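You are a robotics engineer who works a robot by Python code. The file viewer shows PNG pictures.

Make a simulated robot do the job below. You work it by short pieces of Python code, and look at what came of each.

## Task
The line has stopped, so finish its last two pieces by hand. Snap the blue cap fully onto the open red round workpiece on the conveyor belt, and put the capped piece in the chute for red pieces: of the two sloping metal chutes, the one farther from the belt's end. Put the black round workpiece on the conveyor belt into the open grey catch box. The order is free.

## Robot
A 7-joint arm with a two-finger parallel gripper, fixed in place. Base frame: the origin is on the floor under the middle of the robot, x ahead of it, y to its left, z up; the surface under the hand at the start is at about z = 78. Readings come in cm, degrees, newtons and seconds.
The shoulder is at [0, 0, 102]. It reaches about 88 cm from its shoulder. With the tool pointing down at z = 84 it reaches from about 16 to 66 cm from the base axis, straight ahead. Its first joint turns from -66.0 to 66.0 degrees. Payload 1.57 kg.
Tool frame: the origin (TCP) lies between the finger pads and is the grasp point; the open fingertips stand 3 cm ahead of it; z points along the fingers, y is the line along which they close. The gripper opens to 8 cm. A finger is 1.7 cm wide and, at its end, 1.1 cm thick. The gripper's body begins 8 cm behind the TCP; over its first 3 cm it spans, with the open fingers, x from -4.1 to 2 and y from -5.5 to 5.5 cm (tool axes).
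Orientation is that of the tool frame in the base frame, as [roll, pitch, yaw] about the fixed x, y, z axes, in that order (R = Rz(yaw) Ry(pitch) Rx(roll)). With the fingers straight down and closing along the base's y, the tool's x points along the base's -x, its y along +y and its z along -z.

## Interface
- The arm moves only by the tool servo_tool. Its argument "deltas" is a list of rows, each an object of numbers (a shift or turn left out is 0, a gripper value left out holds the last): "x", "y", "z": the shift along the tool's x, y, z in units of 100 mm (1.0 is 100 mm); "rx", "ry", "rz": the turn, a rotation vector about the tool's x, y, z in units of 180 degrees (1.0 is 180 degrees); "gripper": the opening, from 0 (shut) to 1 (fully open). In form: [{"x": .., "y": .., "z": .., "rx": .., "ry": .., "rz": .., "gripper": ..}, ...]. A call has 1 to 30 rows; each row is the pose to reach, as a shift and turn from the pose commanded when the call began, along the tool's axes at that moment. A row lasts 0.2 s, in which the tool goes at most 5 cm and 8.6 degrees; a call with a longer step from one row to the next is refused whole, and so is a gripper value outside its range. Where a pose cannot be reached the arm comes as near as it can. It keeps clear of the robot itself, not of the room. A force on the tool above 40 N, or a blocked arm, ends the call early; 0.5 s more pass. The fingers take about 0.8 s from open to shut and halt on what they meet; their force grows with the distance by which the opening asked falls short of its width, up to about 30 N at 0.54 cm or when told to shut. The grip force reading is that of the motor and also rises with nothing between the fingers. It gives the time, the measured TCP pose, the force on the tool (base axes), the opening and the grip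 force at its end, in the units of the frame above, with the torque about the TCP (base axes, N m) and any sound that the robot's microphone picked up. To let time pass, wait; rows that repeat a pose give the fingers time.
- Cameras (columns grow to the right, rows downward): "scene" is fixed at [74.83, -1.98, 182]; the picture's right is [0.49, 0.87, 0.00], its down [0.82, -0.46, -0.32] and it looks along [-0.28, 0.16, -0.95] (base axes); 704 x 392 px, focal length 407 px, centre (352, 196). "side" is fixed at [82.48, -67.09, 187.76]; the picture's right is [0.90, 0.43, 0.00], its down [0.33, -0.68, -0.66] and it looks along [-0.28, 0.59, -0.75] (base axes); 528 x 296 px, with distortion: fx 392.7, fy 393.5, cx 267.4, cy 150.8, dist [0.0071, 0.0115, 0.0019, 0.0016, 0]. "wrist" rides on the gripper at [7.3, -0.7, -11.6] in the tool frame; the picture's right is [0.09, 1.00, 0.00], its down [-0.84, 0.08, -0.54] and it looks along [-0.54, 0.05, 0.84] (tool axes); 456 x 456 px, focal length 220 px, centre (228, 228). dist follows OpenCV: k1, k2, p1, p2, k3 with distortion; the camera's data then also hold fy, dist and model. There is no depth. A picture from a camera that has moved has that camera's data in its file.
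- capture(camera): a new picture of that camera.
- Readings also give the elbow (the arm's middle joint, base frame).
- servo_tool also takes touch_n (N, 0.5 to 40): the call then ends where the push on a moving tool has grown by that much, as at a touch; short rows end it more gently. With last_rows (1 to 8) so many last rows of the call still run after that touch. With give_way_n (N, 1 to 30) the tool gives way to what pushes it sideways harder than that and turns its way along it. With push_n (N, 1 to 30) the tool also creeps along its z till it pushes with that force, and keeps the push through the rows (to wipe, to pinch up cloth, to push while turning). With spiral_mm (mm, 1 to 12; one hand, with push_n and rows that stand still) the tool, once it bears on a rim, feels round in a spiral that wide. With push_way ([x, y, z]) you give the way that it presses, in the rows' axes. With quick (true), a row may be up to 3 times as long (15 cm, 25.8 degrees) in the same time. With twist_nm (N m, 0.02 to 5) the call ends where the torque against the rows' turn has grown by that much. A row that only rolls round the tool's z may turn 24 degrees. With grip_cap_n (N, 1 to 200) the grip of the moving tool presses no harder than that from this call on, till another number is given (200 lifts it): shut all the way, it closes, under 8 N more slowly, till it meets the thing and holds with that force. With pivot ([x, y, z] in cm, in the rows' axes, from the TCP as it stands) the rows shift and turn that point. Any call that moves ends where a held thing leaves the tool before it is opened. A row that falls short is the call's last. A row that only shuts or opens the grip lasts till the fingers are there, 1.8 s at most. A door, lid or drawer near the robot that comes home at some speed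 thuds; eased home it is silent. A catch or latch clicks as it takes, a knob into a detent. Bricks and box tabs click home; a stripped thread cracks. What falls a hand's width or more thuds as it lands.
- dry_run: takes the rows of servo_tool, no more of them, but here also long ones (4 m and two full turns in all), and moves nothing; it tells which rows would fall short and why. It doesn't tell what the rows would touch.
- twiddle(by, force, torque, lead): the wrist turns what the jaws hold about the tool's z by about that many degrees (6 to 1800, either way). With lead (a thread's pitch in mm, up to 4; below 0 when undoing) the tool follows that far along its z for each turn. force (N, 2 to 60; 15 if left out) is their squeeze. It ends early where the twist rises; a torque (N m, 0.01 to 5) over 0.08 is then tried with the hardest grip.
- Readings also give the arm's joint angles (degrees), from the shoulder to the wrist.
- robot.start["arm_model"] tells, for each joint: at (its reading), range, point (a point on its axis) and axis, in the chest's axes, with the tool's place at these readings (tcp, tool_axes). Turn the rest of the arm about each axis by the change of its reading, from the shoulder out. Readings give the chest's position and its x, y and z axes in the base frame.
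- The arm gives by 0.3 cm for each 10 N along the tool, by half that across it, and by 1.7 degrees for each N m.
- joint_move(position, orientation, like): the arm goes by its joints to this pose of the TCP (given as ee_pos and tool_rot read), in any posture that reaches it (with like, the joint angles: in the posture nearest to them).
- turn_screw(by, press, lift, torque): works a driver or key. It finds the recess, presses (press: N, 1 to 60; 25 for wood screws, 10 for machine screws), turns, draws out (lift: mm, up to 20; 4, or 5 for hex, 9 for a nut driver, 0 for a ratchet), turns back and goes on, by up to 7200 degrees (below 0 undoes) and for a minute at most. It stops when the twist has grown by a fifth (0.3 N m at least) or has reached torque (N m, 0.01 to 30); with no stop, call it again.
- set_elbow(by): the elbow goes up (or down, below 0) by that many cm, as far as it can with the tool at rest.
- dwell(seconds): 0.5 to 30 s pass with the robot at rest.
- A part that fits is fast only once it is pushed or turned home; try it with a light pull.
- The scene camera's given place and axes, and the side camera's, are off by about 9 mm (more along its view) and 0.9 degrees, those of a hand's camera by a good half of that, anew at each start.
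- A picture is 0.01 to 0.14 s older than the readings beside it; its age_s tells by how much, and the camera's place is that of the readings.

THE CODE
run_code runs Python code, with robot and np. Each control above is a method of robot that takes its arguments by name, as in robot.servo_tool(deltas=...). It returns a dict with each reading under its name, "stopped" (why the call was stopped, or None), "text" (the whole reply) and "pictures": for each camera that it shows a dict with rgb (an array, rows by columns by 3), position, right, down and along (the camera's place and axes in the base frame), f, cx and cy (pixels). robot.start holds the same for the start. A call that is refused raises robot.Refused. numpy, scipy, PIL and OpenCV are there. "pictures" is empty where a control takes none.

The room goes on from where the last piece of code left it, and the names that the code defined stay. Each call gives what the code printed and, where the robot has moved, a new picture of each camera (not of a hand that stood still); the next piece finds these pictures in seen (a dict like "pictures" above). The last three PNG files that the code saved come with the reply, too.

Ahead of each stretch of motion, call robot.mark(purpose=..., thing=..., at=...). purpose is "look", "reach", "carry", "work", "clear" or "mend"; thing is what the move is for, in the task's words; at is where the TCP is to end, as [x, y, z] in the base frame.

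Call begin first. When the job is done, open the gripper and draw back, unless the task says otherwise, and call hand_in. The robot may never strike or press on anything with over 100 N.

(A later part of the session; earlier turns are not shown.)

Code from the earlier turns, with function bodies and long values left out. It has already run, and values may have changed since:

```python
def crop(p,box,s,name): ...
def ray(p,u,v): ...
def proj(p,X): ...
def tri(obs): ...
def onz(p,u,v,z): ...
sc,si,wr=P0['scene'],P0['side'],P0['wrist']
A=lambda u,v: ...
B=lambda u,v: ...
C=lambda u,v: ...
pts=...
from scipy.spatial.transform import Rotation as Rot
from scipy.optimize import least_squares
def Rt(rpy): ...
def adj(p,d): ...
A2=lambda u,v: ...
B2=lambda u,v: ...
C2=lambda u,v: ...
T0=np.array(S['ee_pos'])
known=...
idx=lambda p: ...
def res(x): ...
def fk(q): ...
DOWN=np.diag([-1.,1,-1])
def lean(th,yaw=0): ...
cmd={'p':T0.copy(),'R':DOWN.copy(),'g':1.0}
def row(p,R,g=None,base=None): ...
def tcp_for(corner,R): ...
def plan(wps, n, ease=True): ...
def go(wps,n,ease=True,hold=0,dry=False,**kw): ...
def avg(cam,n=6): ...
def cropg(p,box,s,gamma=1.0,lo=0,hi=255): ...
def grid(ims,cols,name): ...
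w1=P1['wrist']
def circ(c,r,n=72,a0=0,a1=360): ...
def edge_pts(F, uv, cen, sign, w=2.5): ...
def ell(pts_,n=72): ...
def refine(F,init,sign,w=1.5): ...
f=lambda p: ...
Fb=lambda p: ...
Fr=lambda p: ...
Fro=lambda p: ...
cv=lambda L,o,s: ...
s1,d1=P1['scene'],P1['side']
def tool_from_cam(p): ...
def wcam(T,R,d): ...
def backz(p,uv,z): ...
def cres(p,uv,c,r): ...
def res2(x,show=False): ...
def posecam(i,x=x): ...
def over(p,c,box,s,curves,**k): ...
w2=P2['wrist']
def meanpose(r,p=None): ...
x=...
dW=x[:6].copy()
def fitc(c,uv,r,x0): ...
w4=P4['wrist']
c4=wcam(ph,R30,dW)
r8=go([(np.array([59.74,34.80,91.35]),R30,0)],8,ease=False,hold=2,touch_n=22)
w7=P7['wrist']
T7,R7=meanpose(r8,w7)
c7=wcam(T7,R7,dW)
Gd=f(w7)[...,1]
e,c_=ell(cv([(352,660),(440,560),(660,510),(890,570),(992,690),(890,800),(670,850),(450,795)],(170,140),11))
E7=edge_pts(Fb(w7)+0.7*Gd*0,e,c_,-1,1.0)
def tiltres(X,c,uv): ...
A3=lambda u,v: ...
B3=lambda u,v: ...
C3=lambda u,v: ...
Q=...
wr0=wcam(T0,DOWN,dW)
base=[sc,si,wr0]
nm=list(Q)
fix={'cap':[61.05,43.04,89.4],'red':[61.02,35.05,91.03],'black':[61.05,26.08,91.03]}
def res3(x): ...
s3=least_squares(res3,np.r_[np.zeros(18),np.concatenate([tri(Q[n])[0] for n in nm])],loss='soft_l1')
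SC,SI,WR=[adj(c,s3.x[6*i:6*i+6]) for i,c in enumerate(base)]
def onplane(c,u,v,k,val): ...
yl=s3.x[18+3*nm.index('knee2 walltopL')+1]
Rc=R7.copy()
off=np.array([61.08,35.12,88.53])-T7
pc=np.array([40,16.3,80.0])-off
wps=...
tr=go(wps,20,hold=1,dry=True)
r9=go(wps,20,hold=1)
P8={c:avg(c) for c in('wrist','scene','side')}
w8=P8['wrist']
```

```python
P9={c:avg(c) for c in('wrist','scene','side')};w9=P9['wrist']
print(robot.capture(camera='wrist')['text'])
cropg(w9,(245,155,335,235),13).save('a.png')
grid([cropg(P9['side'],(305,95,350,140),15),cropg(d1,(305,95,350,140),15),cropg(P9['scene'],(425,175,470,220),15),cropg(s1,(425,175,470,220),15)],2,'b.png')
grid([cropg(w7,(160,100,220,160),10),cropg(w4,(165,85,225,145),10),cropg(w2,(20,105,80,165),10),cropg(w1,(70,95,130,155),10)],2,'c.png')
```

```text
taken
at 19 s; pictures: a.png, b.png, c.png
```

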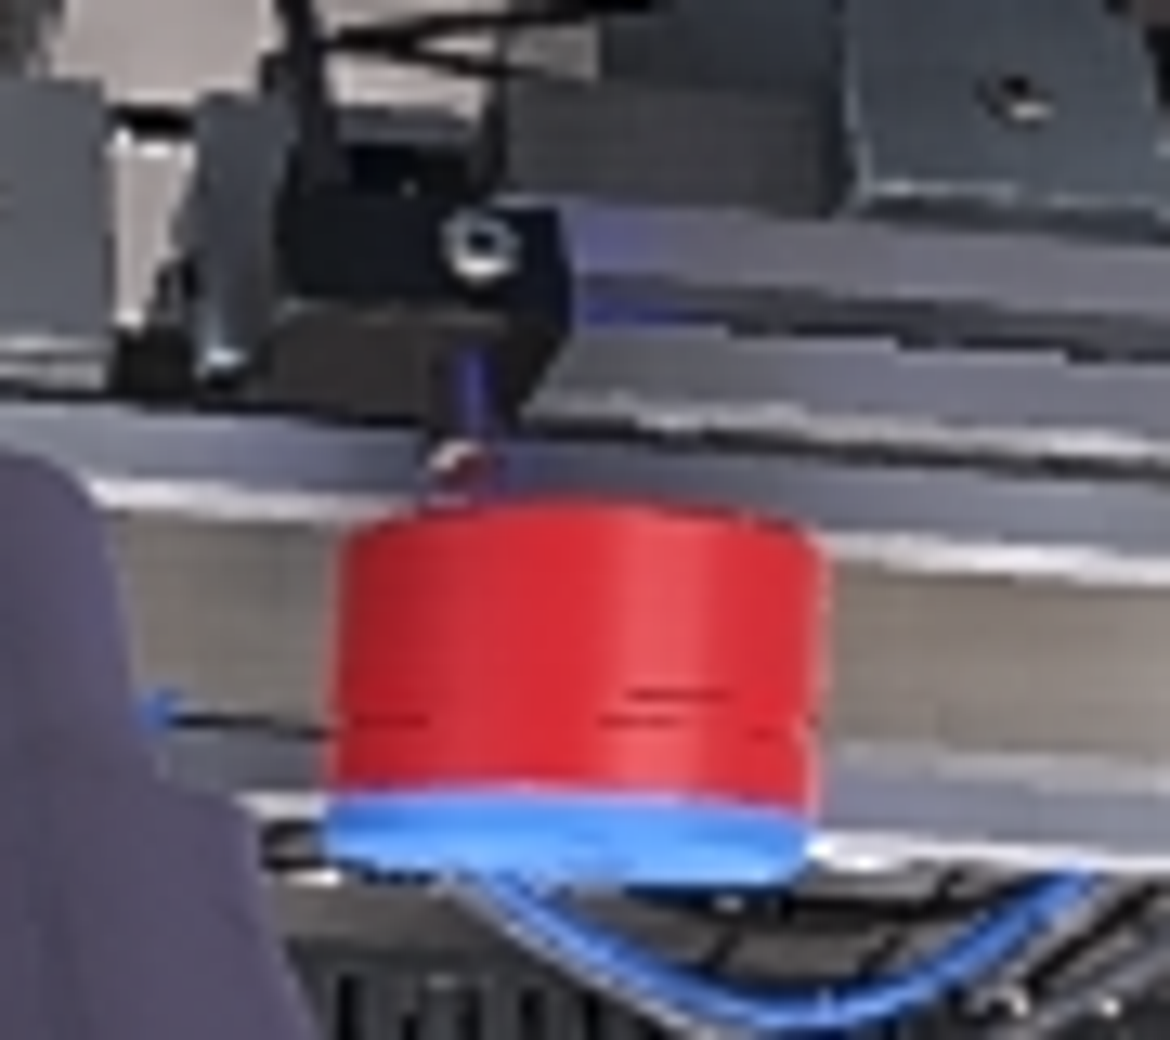

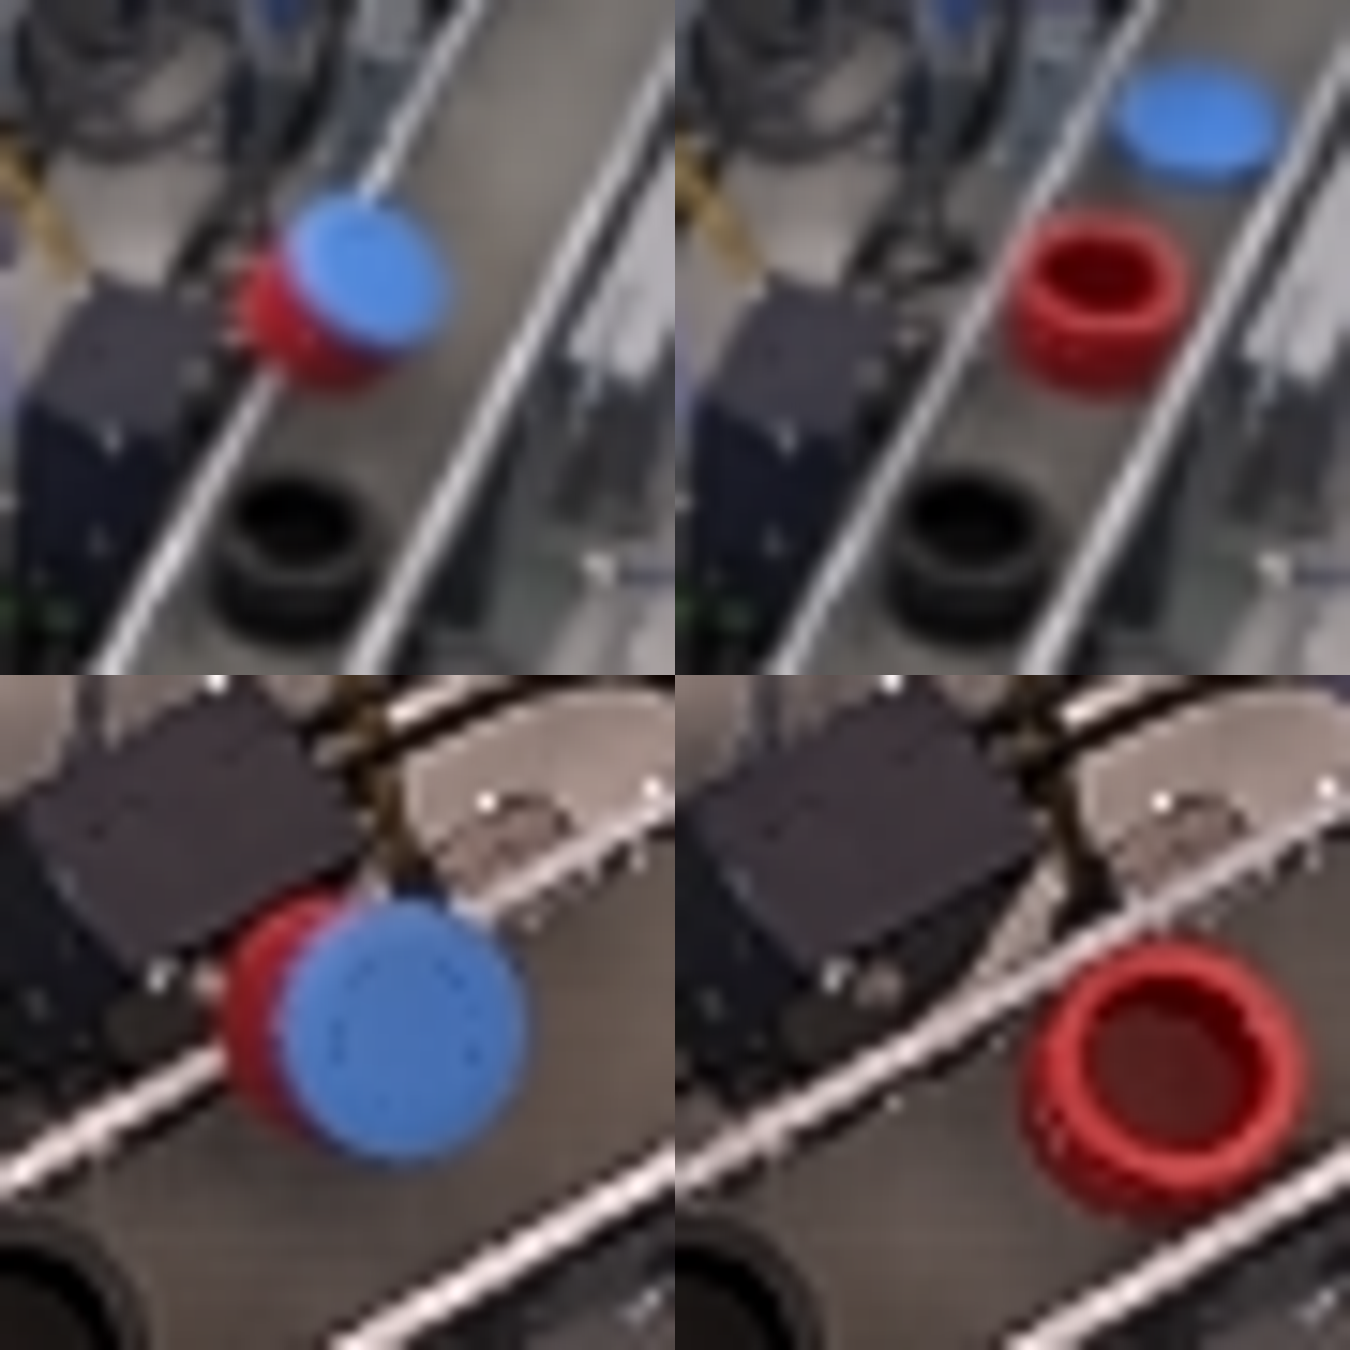

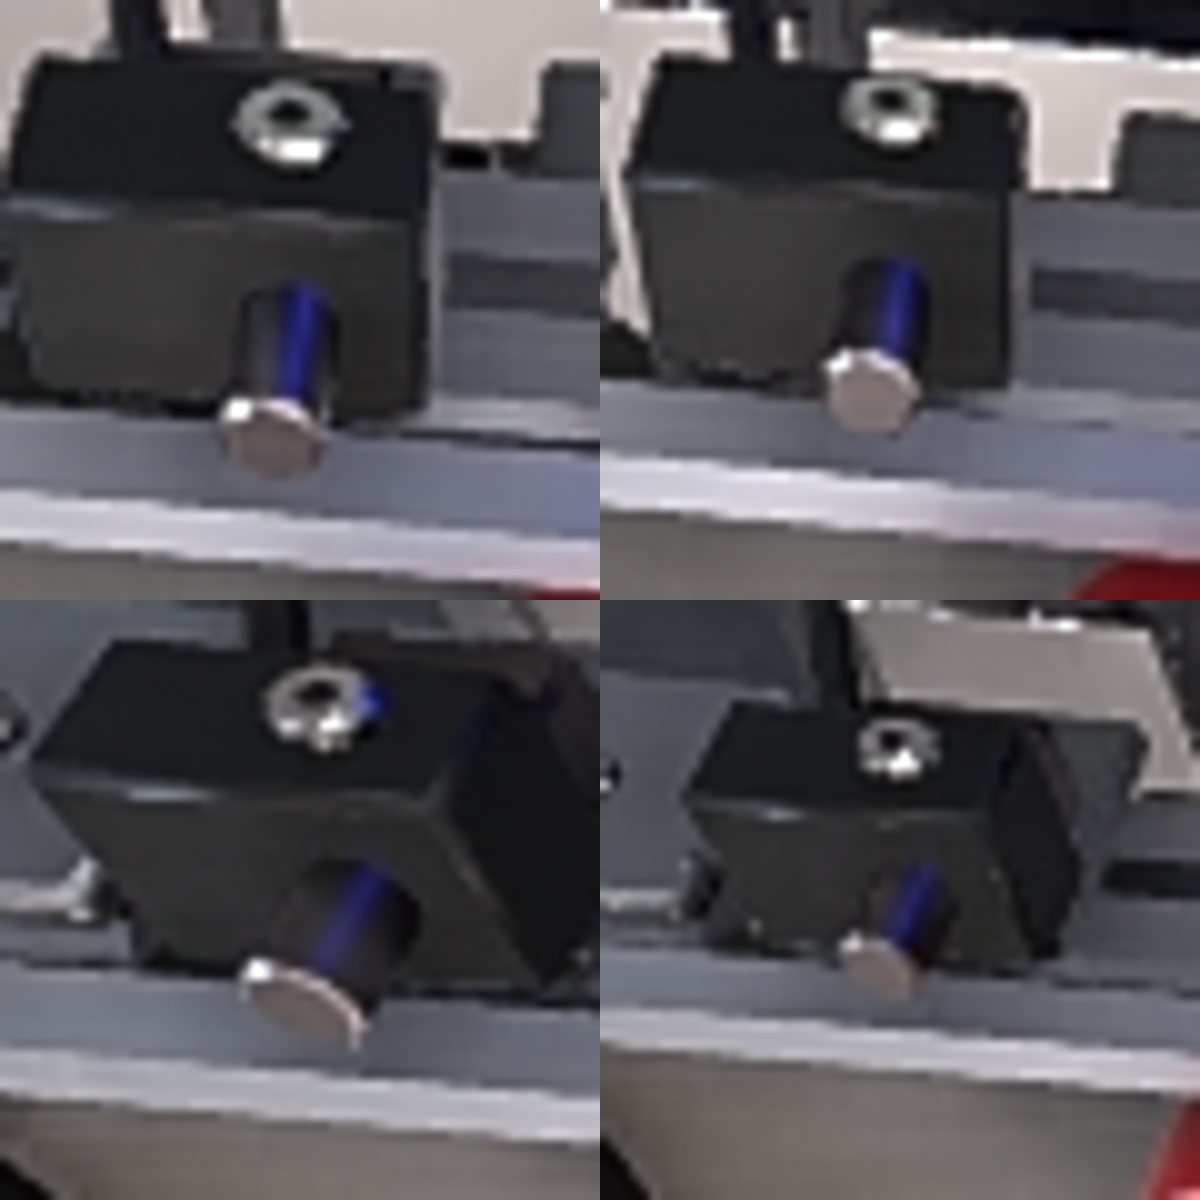

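```python
c1=posecam(1,x);c2=posecam(2,x)
T9,R9=meanpose(r9,w9);c9=wcam(T9,R9,dW);print(T9.round(2),tool_from_cam(w9)[0].round(2))
print('post',tri([(c7,160+27.2,100+43.7),(c4,165+27.2,85+39.2),(c2,20+30.4,105+40.0),(c1,70+28,95+36.7)]), 'proj in c9',proj(c9,tri([(c7,160+27.2,100+43.7),(c4,165+27.2,85+39.2),(c2,20+30.4,105+40.0),(c1,70+28,95+36.7)])[0]),245+462/13,155+468/13)
print('block corner',tri([(c7,160+42,100+22),(c4,165+41,85+19.5),(c2,20+43.5,105+20.0),(c1,70+37.5,95+21.5)]))
s9,d9=P9['scene'],P9['side']
print('cap centre',tri([(SC,425+403/15,175+(1030-675)/15),(SI,305+365/15,95+270/15),(c9,245+565/13,155+855/13)]))
def frame(X):
    n=Rot.from_rotvec([np.radians(X[3]),np.radians(X[4]),0]).as_matrix();return n
def cylpts(X,hs=(0,-0.35,-2.85),n=60):
    R=frame(X);return [X[:3]+circ([0,0,h],2,n)@R.T for h in hs]
from scipy.spatial import ConvexHull
def silres(c,X,uv):
    P=proj(c,np.vstack(cylpts(X,(0,-2.85),120)));H=ConvexHull(P).equations
    return (uv@H[:,:2].T+H[:,2]).max(1)
sw=cv([(340,560),(335,650),(329,760),(326,830),(420,516),(500,503),(600,499),(700,508),(790,528),(826,580),(820,700),(812,820),(760,884),(650,885),(520,876),(400,862)],(245,155),13)
ss=cv([(400,897),(480,925),(525,1020),(495,1115),(410,1162),(320,1145),(250,1100),(220,1010),(250,925),(310,890)],(425,175-45),15)
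sd_=cv([(340,194),(410,222),(447,290),(420,343),(330,392),(270,362),(238,305),(262,255),(295,210)],(305,95),15)
def r_(X): return np.r_[silres(c9,X,sw),2*silres(SC,X,ss),2*silres(SI,X,sd_),3*(proj(SC,X[:3])-[425+403/15,175+355/15]),3*(proj(SI,X[:3])-[305+365/15,95+270/15])]
sp=least_squares(r_,[60,33.5,92,-10,25]);XP=sp.x;nP=frame(XP)[:,2];print(XP.round(2),sp.fun.std().round(2),'axis',nP.round(3),'bottom centre',(XP[:3]-2.85*nP).round(2))
Bp=cylpts(XP)[2];print('lowest',Bp[Bp[:,2].argmin()].round(2),'highest',Bp[Bp[:,2].argmax()].round(2))
cur=[(q,'yellow') for q in cylpts(XP)]
grid([over(w9,c9,(260,175,320,235),10,cur),over(s9,SC,(430,180,470,220),15,cur),over(d9,SI,(307,95,347,135),15,cur)],3,'a.png')
for c,u,vs in((c1,190.5,(145.8,149.7,183.8,186.7)),):
    for z in (89.4,89.6,89.8): print(z,[backz(c,np.array([[u,v]]),z)[0][0,0].round(2) for v in vs])
```

```text
[51.08 26.68 97.05] [51.01 26.66 97.13]
post (array([57.31, 32.26, 90.01]), [0.04, 0.09, 0.04, 0.03]) proj in c9 [281.21766164 190.68156973] 280.53846153846155 191.0
block corner (array([56.6 , 33.03, 89.07]), [0.05, 0.08, 0.02, 0.05])
cap centre (array([59.93, 33.66, 91.97]), [0.02, 0.07, 0.08])
[60.04 33.65 92.15  0.99 27.11] 0.58 axis [ 0.456 -0.017  0.89 ] bottom centre [58.74 33.7  89.61]
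lowest [60.52 33.7  88.7 ] highest [56.96 33.69 90.52]
89.4 [np.float64(58.49), np.float64(58.93), np.float64(63.66), np.float64(64.16)]
89.6 [np.float64(58.31), np.float64(58.74), np.float64(63.4), np.float64(63.9)]
89.8 [np.float64(58.12), np.float64(58.55), np.float64(63.15), np.float64(63.64)]
at 19 s; pictures: a.png
```

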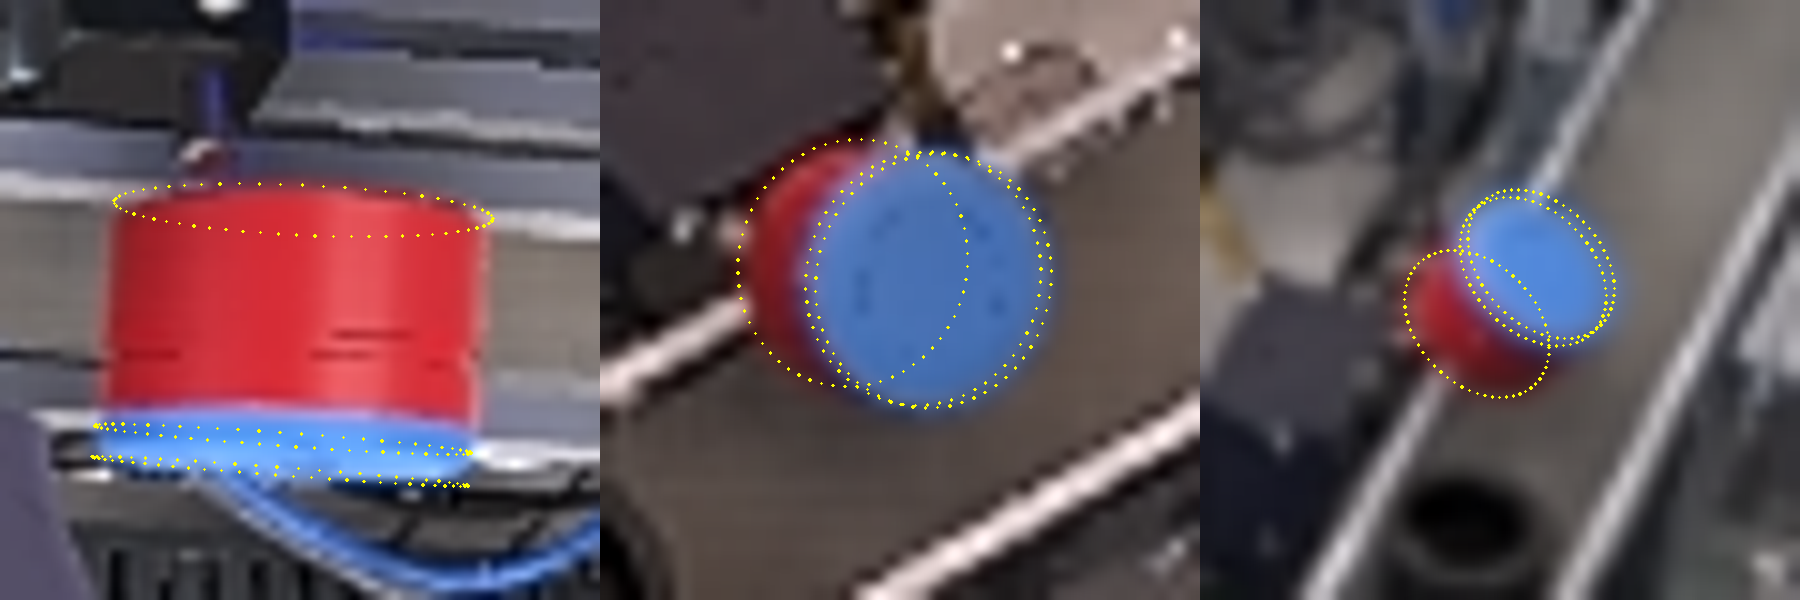

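```python
def r_c(X):
    B_=cylpts(X)[2];n=frame(X)[:,2]
    return np.r_[r_(X),(B_[:,2].min()-88.53)/0.05,X[3]/0.5]
sp=least_squares(r_c,XP);XP=sp.x;nP=frame(XP)[:,2];Bc=XP[:3]-2.85*nP;print(XP.round(2),Bc.round(2))
cmd.update(p=T9.copy(),R=R9.copy(),g=0.0)
R13=lean(13)
pg2=tcp_for(Bc+0.75*nP,R13);pre2=pg2-4.5*R13[:,2];print(pg2.round(2),pre2.round(2))
robot.mark(purpose='mend',thing='capped red workpiece',at=[round(float(v),1) for v in pg2])
r10=go([((T9+pre2)/2+[0,0.3,1.0],lean(21),0.6),(pre2,R13,0.72)],9,hold=1,grip_cap_n=200)
P10={c:avg(c) for c in('wrist','scene','side')};w10=P10['wrist']
T10,R10=meanpose(r10,w10);c10=wcam(T10,R10,dW);print(T10.round(2))
over(w10,c10,(160,110,300,230),9,[(q,'yellow') for q in cylpts(XP)]).save('a.png')
```

```text
[60.07 33.69 92.08  0.11 28.15] [58.72 33.69 89.56]
[59.23 33.69 93.34] [58.22 33.69 97.72]
time_s: 21.2
ee_pos: [58.3, 33.77, 97.79]
tool_rot: [-179.9, 13.0, -180.0]
ft_force: [-0.5, 0.6, -0.1]
moment: [-0.05, 0.01, 0.0]
gripper_width: 5.65
finger_force: 0.1
joint angles: [-32.3, 62.8, -1.9, 30.0, -7.1, 78.2, 33.0]
elbow: [28.7, 18.42, 116.87]
joints allow a turn about the tool's z of: [140.0, -200.0]
chest position: [-0.08, -0.05, 101.96]
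chest axes: [[1.0, 0.0, 0.0], [0.0, 1.0, 0.0], [0.0, 0.0, 1.0]]
cmd [58.22 33.69 97.72] None
[58.26 33.72 97.79]
at 21 s; pictures: scene, wrist, side, a.png
```

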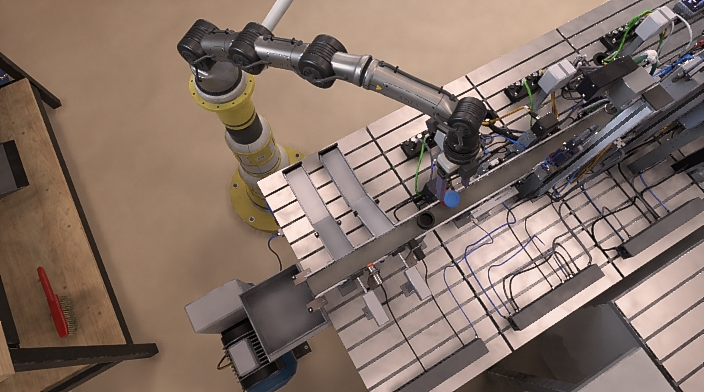

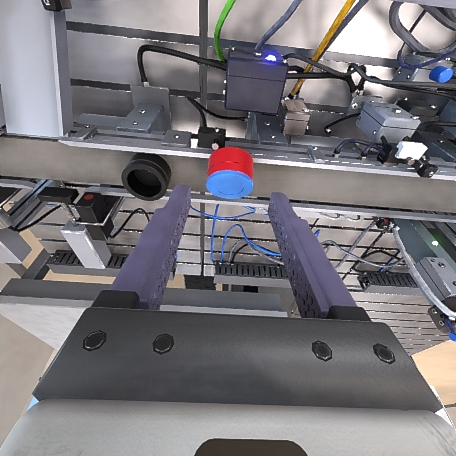

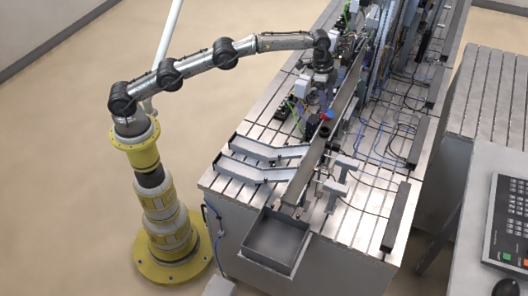

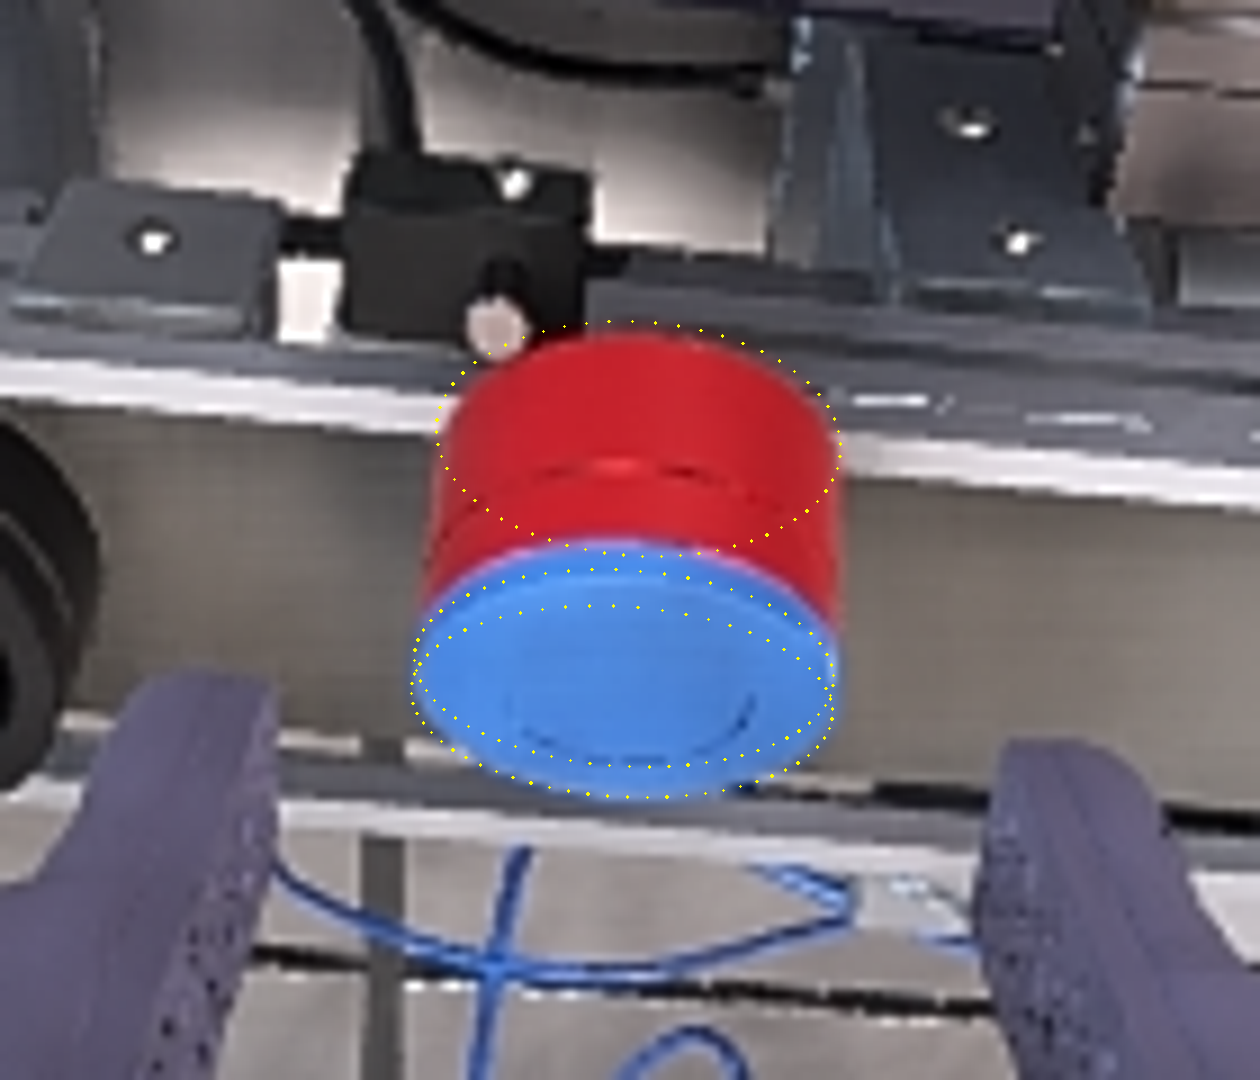

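```python
def ringres(c,X,h,uv,r=2.0):
    P=proj(c,X[:3]+circ([0,0,-h],r,720)@frame(X).T);return np.min(np.linalg.norm(uv[:,None]-P[None],axis=2),1)
def silres2(c,X,uv):
    P=proj(c,np.vstack(cylpts(X,(0,-X[5]),120)));H=ConvexHull(P).equations
    return (uv@H[:,:2].T+H[:,2]).max(1)
s10=cv([(440,440),(470,385),(540,345),(630,331),(730,348),(810,395),(842,470),(840,580),(836,700),(790,760),(720,790),(640,799),(540,783),(460,747),(413,680),(425,560)],(160,110),9)
seam10=cv([(450,590),(530,552),(620,539),(720,552),(800,592)],(160,110),9)
top10=cv([(470,610),(540,582),(620,572),(710,585),(790,625)],(160,110),9)
seam9=cv([(350,799),(450,789),(570,788),(700,798),(790,812)],(245,155),13)
def r_2(X): return np.r_[silres2(c9,X,sw),silres2(c10,X,s10),ringres(c10,X,X[6],seam10),ringres(c10,X,0,top10),ringres(c9,X,X[6],seam9),silres2(SC,X,ss),silres2(SI,X,sd_)]
sp=least_squares(r_2,np.r_[59.9,33.7,92,0,22,2.75,0.35]);XP=sp.x;nP=frame(XP)[:,2];HP=XP[5];Bc=XP[:3]-HP*nP
print(XP.round(2),sp.fun.std().round(2),'bottom',Bc.round(2),'lowest',cylpts(XP,(-HP,))[0][:,2].min().round(2))
cur=[(q,'yellow') for q in cylpts(XP,(0,-XP[6],-HP))]
grid([over(w9,c9,(260,175,320,235),10,cur),over(w10,c10,(200,142,260,202),10,cur)],2,'a.png')
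cropg(w9,(60,0,200,190),6).save('b.png')
```

```text
[59.93 33.72 92.05 -0.03 23.36  2.6   0.35] 0.26 bottom [58.9  33.72 89.66] lowest 88.87
at 21 s; pictures: a.png, b.png
```

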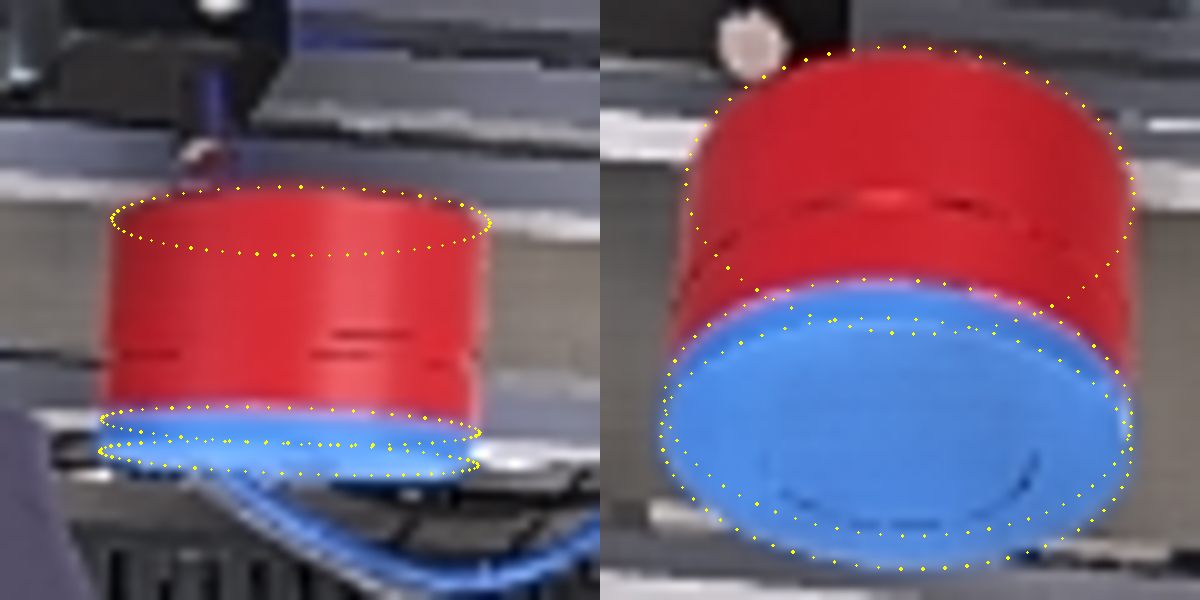

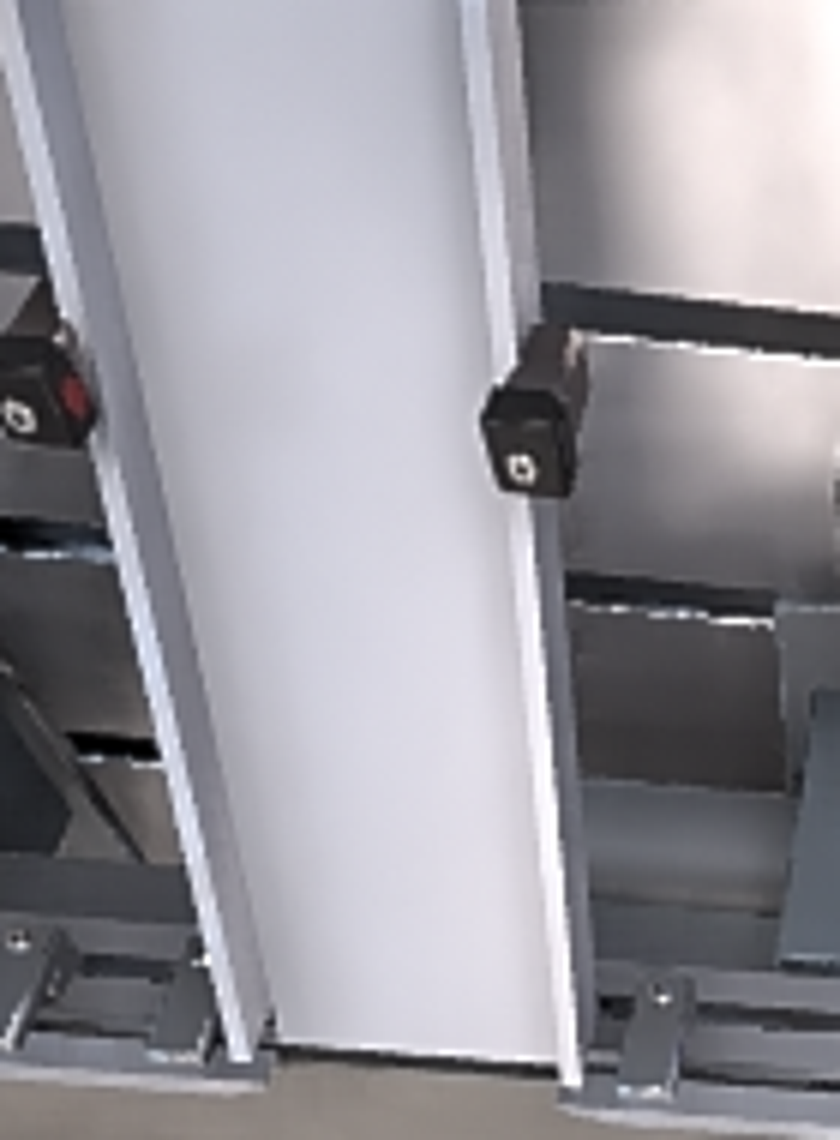

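```python
D9=lambda u,v:(60+u/6,v/6)
print('knobR',tri([(c9,*D9(522,467)),(SC,*A3(920,597)[1:])]),'topR',tri([(c9,*D9(570,1086)),(WR,*C3(793,1218)[1:]),(SC,*A3(1078,820)[1:])]))
for yl in(13.7,13.9):
    t=[onplane(c9,*D9(*q),1,yl) for q in((250,1050),(20,0))];b_=[onplane(c9,*D9(*q),1,yl) for q in((275,1030),(63,0))]
    zt=lambda L,xx:L[0][2]+(L[1][2]-L[0][2])*(xx-L[0][0])/(L[1][0]-L[0][0])
    print(yl,t,b_,'height',[round(zt(t,xx)-zt(b_,xx),2) for xx in(47,57)],'floor at knee',zt(b_,46.1).round(2))
print(f(wr)[130,120:132].astype(int).tolist());print(f(wr)[160,126:138].astype(int).tolist())
print(f(wr)[125,62:78].astype(int).tolist());print(f(wr)[160,72:86].astype(int).tolist())
for yaw in(0,90,-90):
    R=lean(36.4,yaw);p=tcp_for([39,16.3,80.9],R);print(yaw,robot.dry_run(deltas=[row(p,R)])['text'])
cropg(wr,(50,90,175,195),10,1,90,230).save('a.png')
```

```text
knobR (array([50.13, 19.59, 85.39]), [0.05, 0.05]) topR (array([58.43, 19.19, 89.14]), [0.07, 0.13, 0.07])
13.7 [array([58.27, 13.7 , 89.03]), array([47.34, 13.7 , 81.92])] [array([58.75, 13.7 , 88.19]), array([47.67, 13.7 , 80.93])] height [np.float64(1.21), np.float64(1.16)] floor at knee 79.9
13.9 [array([57.95, 13.9 , 89.27]), array([47.21, 13.9 , 82.27])] [array([58.43, 13.9 , 88.44]), array([47.53, 13.9 , 81.31])] height [np.float64(1.17), np.float64(1.15)] floor at knee 80.37
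[[176, 170, 173], [172, 167, 170], [169, 164, 168], [166, 161, 164], [166, 160, 163], [161, 155, 159], [157, 153, 157], [234, 231, 238], [136, 133, 141], [134, 132, 140], [137, 136, 143], [155, 154, 161]]
[[178, 172, 175], [178, 171, 174], [178, 171, 173], [175, 169, 170], [177, 171, 174], [168, 164, 169], [175, 172, 179], [156, 153, 162], [156, 154, 162], [145, 143, 151], [176, 175, 181], [178, 176, 182]]
[[159, 160, 167], [156, 158, 163], [158, 159, 165], [156, 156, 165], [200, 200, 210], [141, 141, 149], [134, 134, 143], [136, 136, 145], [138, 137, 146], [129, 129, 138], [157, 159, 168], [156, 157, 168], [158, 160, 170], [162, 164, 174], [167, 168, 179], [174, 175, 186]]
[[76, 77, 82], [78, 79, 84], [75, 76, 82], [116, 117, 124], [189, 189, 199], [132, 132, 142], [123, 122, 131], [126, 124, 133], [123, 122, 129], [152, 151, 158], [155, 154, 160], [156, 155, 162], [159, 158, 164], [163, 161, 168]]
0 every row is in reach
90 every row is in reach
-90 every row is in reach
at 21 s; pictures: scene, wrist, side, a.png
```

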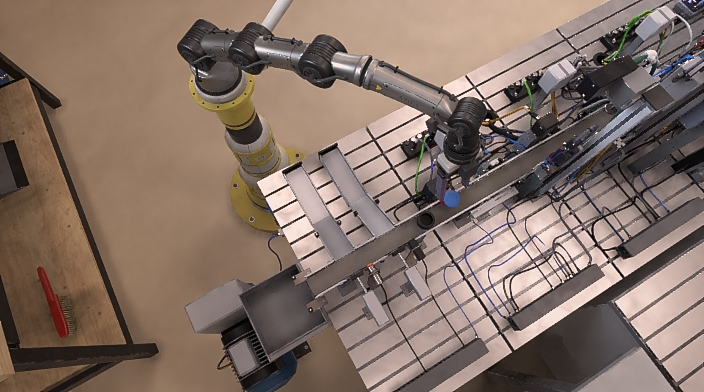

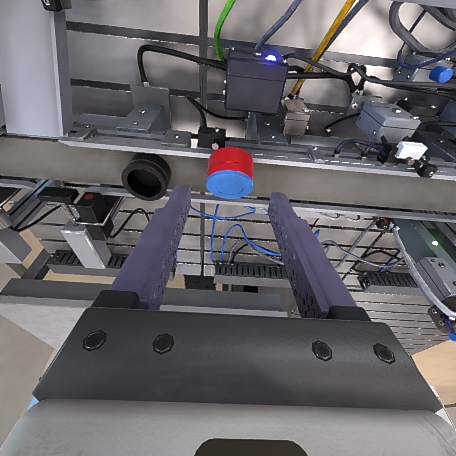

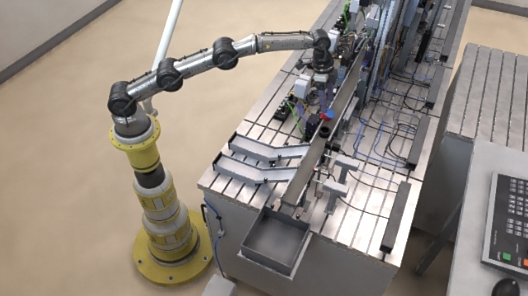

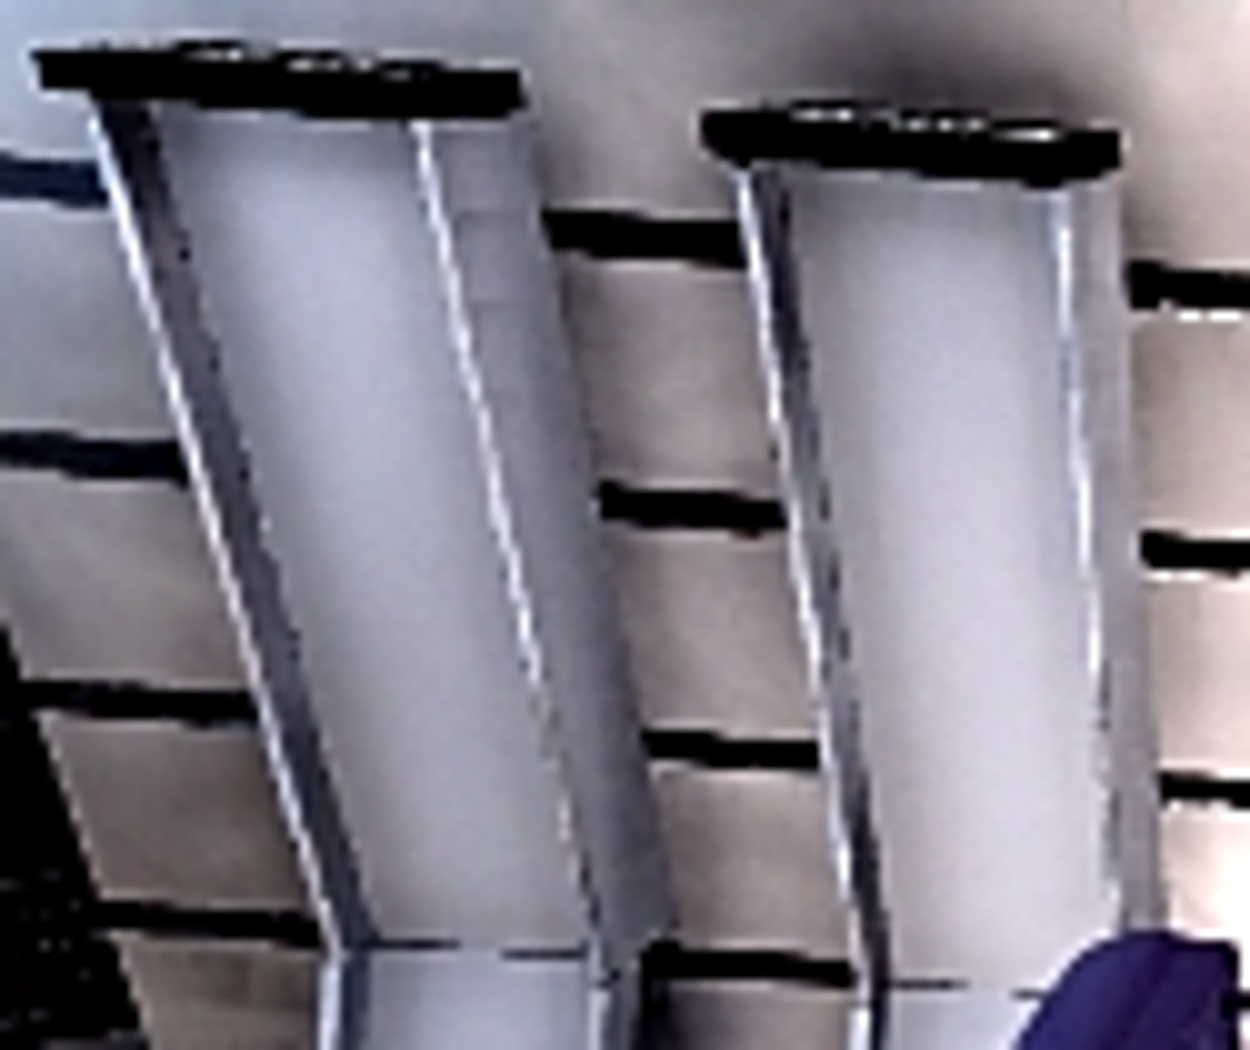

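```python
pg2=tcp_for(Bc+0.6*nP,R13)-(T10-pre2);print(pg2.round(2))
robot.mark(purpose='mend',thing='capped red workpiece',at=[round(float(v),1) for v in pg2])
r11=go([(pg2,R13,0.64)],6,touch_n=5)
if r11['stopped'] is None:
    r12=robot.servo_tool(deltas=[{'gripper':0.0}]);cmd['g']=0.0;print(r12['text'])
P11={c:avg(c) for c in('wrist','scene','side')};w11=P11['wrist']
T11,R11=meanpose(r11,w11);c11=wcam(T11,R11,dW);print(T11.round(2))
over(w11,c11,(160,140,300,260),9,cur).save('a.png')
grid([cropg(P11['side'],(305,90,350,135),15),cropg(P11['scene'],(425,175,470,220),15)],2,'b.png')
```

```text
[59.25 33.69 93.26]
time_s: 23.6
ee_pos: [59.29, 33.57, 93.31]
tool_rot: [-179.9, 13.0, -180.0]
ft_force: [0.2, 0.1, -0.2]
moment: [0.01, -0.04, 0.02]
gripper_width: 5.05
finger_force: 0.1
joint angles: [-31.8, 65.0, 0.2, 30.7, -7.2, 73.2, 33.1]
elbow: [29.43, 18.22, 114.96]
joints allow a turn about the tool's z of: [140.0, -200.0]
chest position: [-0.08, -0.05, 101.96]
chest axes: [[1.0, 0.0, 0.0], [0.0, 1.0, 0.0], [0.0, 0.0, 1.0]]
cmd [59.25 33.69 93.26] None
time_s: 24.6
ee_pos: [59.29, 33.56, 93.3]
tool_rot: [-179.9, 13.0, -180.0]
ft_force: [0.5, -0.6, 0.3]
mean force: [-0.1, -0.07, 0.1]
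moment: [0.01, 0.0, 0.0]
gripper_width: 3.88
finger_force: 29.7
joint angles: [-31.8, 65.0, 0.2, 30.7, -7.2, 73.1, 33.1]
elbow: [29.43, 18.22, 114.96]
joints allow a turn about the tool's z of: [140.0, -200.0]
chest position: [-0.08, -0.05, 101.96]
chest axes: [[1.0, 0.0, 0.0], [0.0, 1.0, 0.0], [0.0, 0.0, 1.0]]
[59.27 33.6  93.36]
at 25 s; pictures: scene, wrist, side, a.png, b.png
```

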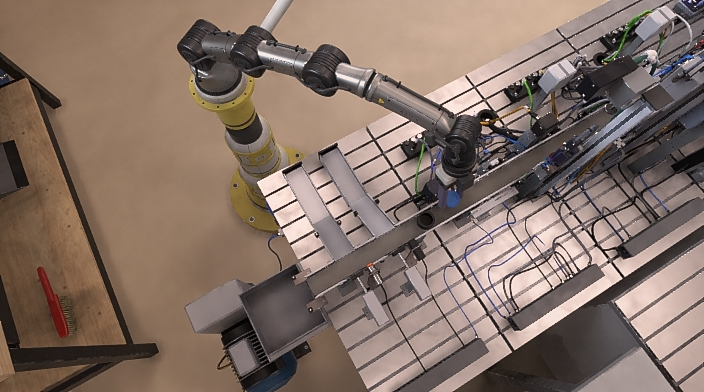

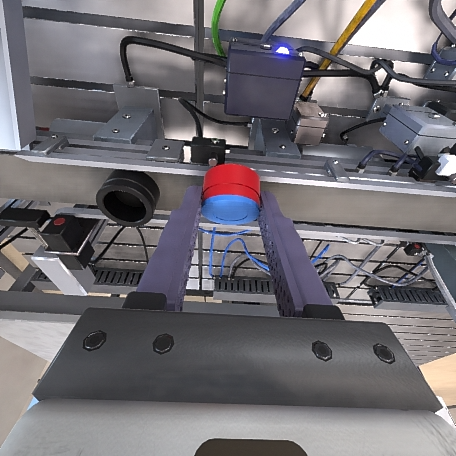

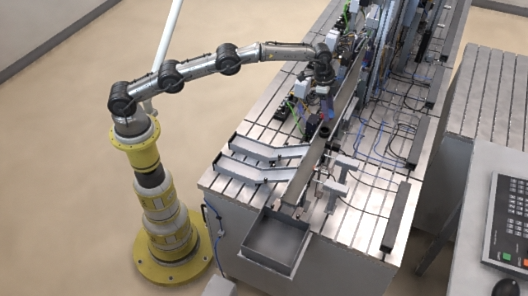

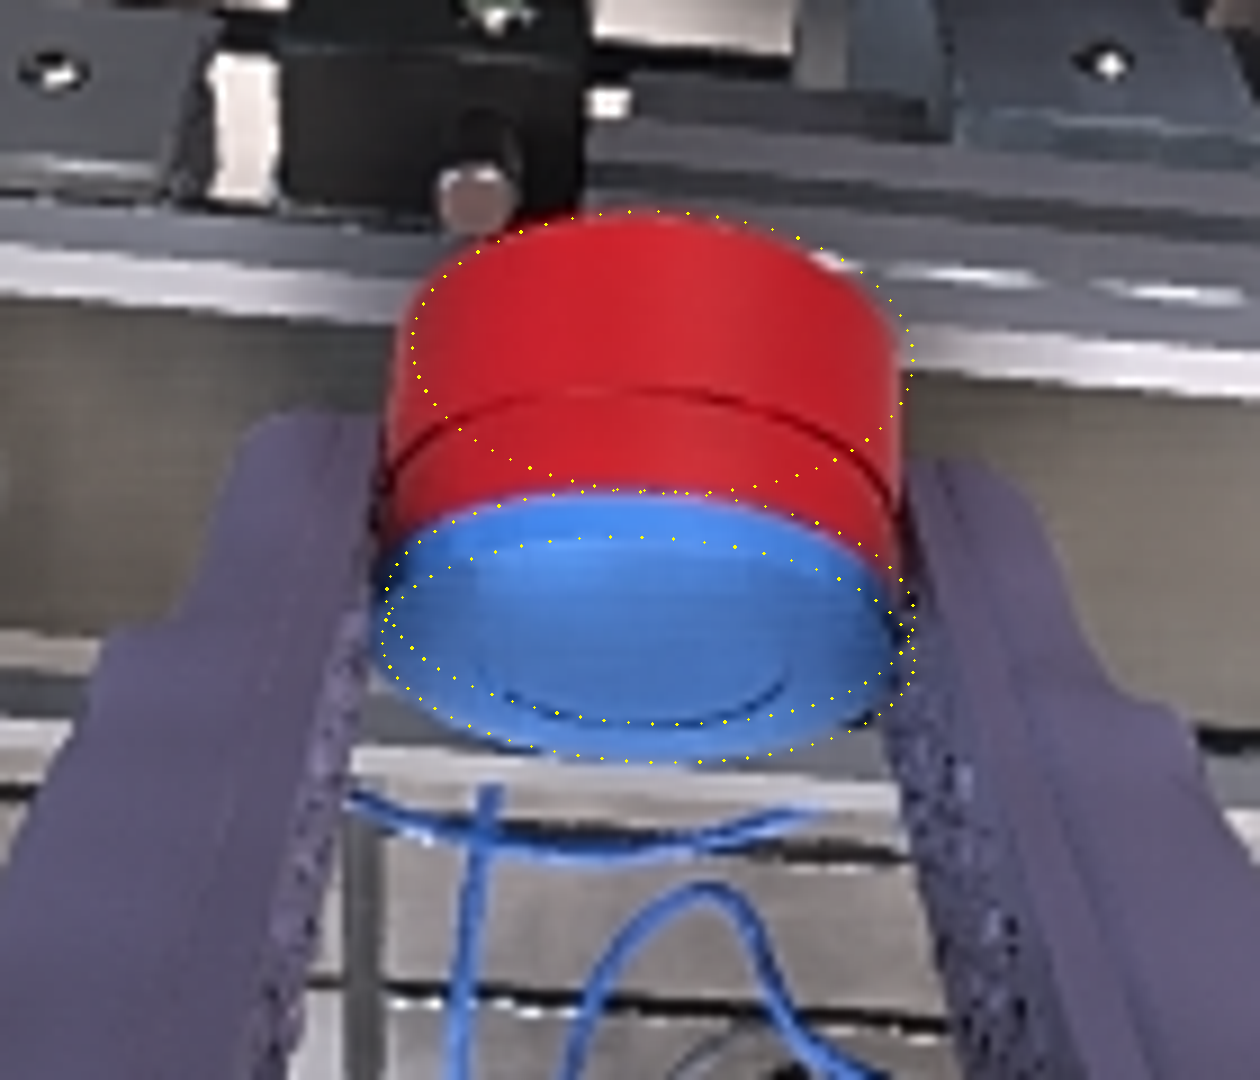

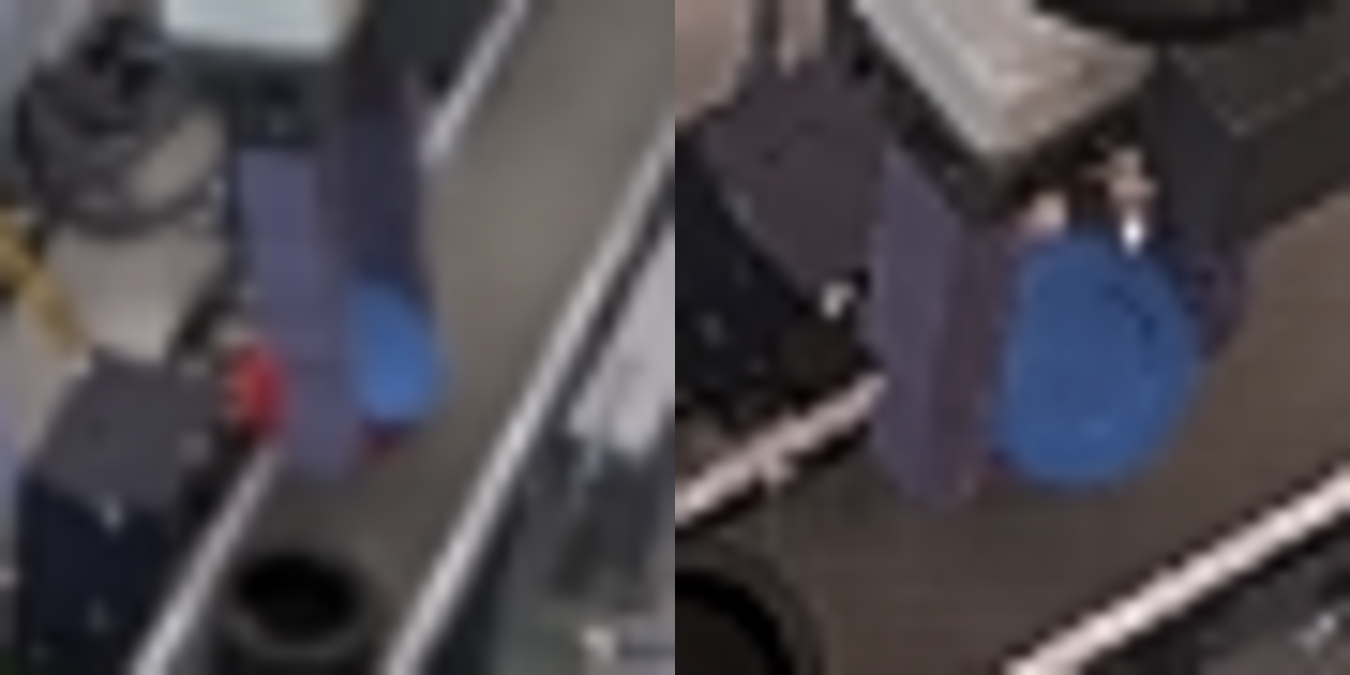

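```python
bt=R11.T@(Bc-T11);bt[1]=0;print(bt.round(2))
def viaB(B,th,yaw,g=0):
    R=lean(th,yaw);return (np.array(B,float)-R@bt,R,g)
wps=[viaB([58.6,33.6,93.5],14,0),viaB([54.5,30,95.5],20,-12),viaB([44.5,21,91.5],32,-55),viaB([39.4,16.7,85.2],36.4,-75),viaB([39,16.45,82.3],36.4,-75)]
tr=go(wps,26,hold=1,dry=True)
boxes={'white':([43,40,85],[48.5,47,95.5]),'green':([39,30,78],[53,42,85.5]),'knob':([49.3,12.5,78],[51,20.5,85.6]),'black':([59,24,88],[63.2,28.2,91.2])}
toolpts=np.array([[7,-.8,-11.7],[8.5,-.8,-11.5],[9,-.8,-13.5],[2,5.5,-8],[2,-5.5,-8],[-4.1,0,-8],[.85,3.1,3],[.85,-3.1,3],[3.5,0,-15],[4,0,-22],list(bt)])
for k,(lo,hi) in boxes.items():
    print(k,min(np.linalg.norm(np.maximum(0,np.maximum(lo-(p+toolpts@R.T),(p+toolpts@R.T)-hi)),axis=1).min() for p,R,g in tr).round(1))
print(max(np.degrees(Rot.from_matrix(a_[1].T@b_[1]).magnitude()) for a_,b_ in zip(tr,tr[1:])))
robot.mark(purpose='carry',thing='capped red workpiece',at=[round(float(v),1) for v in viaB([39,16.45,80.1],36.4,-75)[0]])
r13=go(wps,26,hold=1)
P12={c:avg(c) for c in('wrist','scene','side')};w12=P12['wrist']
T12,R12=meanpose(r13,w12);c12=wcam(T12,R12,dW);print(T12.round(2),(T12+R12@bt).round(2))
ln=lambda y,z:np.c_[np.linspace(30.4,46,40),np.full(40,y),np.full(40,z)]
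over(w12,c12,(70,90,400,270),4,[(ln(13.85,81.3),'yellow'),(ln(19.05,81.3),'yellow'),(ln(13.85,80.1),'lime'),(circ([39,16.45,80.1],2),'cyan')]).save('a.png')
cropg(P12['side'],(220,112,320,182),13).save('b.png')
cropg(P12['scene'],(275,125,405,260),9).save('c.png')
```

```text
[1.19 0.   3.52]
DRY every row is in reach
white 8.8
green 6.5
knob 6.3
black 2.4
6.110734524825539
time_s: 30.2
ee_pos: [38.78, 17.54, 85.99]
tool_rot: [-179.6, 36.3, 105.2]
ft_force: [0.1, -0.2, -1.2]
moment: [-0.02, -0.01, 0.0]
gripper_width: 3.88
finger_force: 30.1
joint angles: [-40.5, 28.3, 32.8, 80.6, -37.3, 62.0, 140.3]
elbow: [20.0, 17.29, 124.73]
joints allow a turn about the tool's z of: [30.0, -310.0]
chest position: [-0.08, -0.05, 101.96]
chest axes: [[1.0, 0.0, 0.0], [0.0, 1.0, 0.0], [0.0, 0.0, 1.0]]
cmd [38.71 17.54 85.84] None
[38.72 17.5  85.97] [38.99 16.4  82.43]
at 30 s; pictures: scene, wrist, side, a.png, b.png, c.png
```

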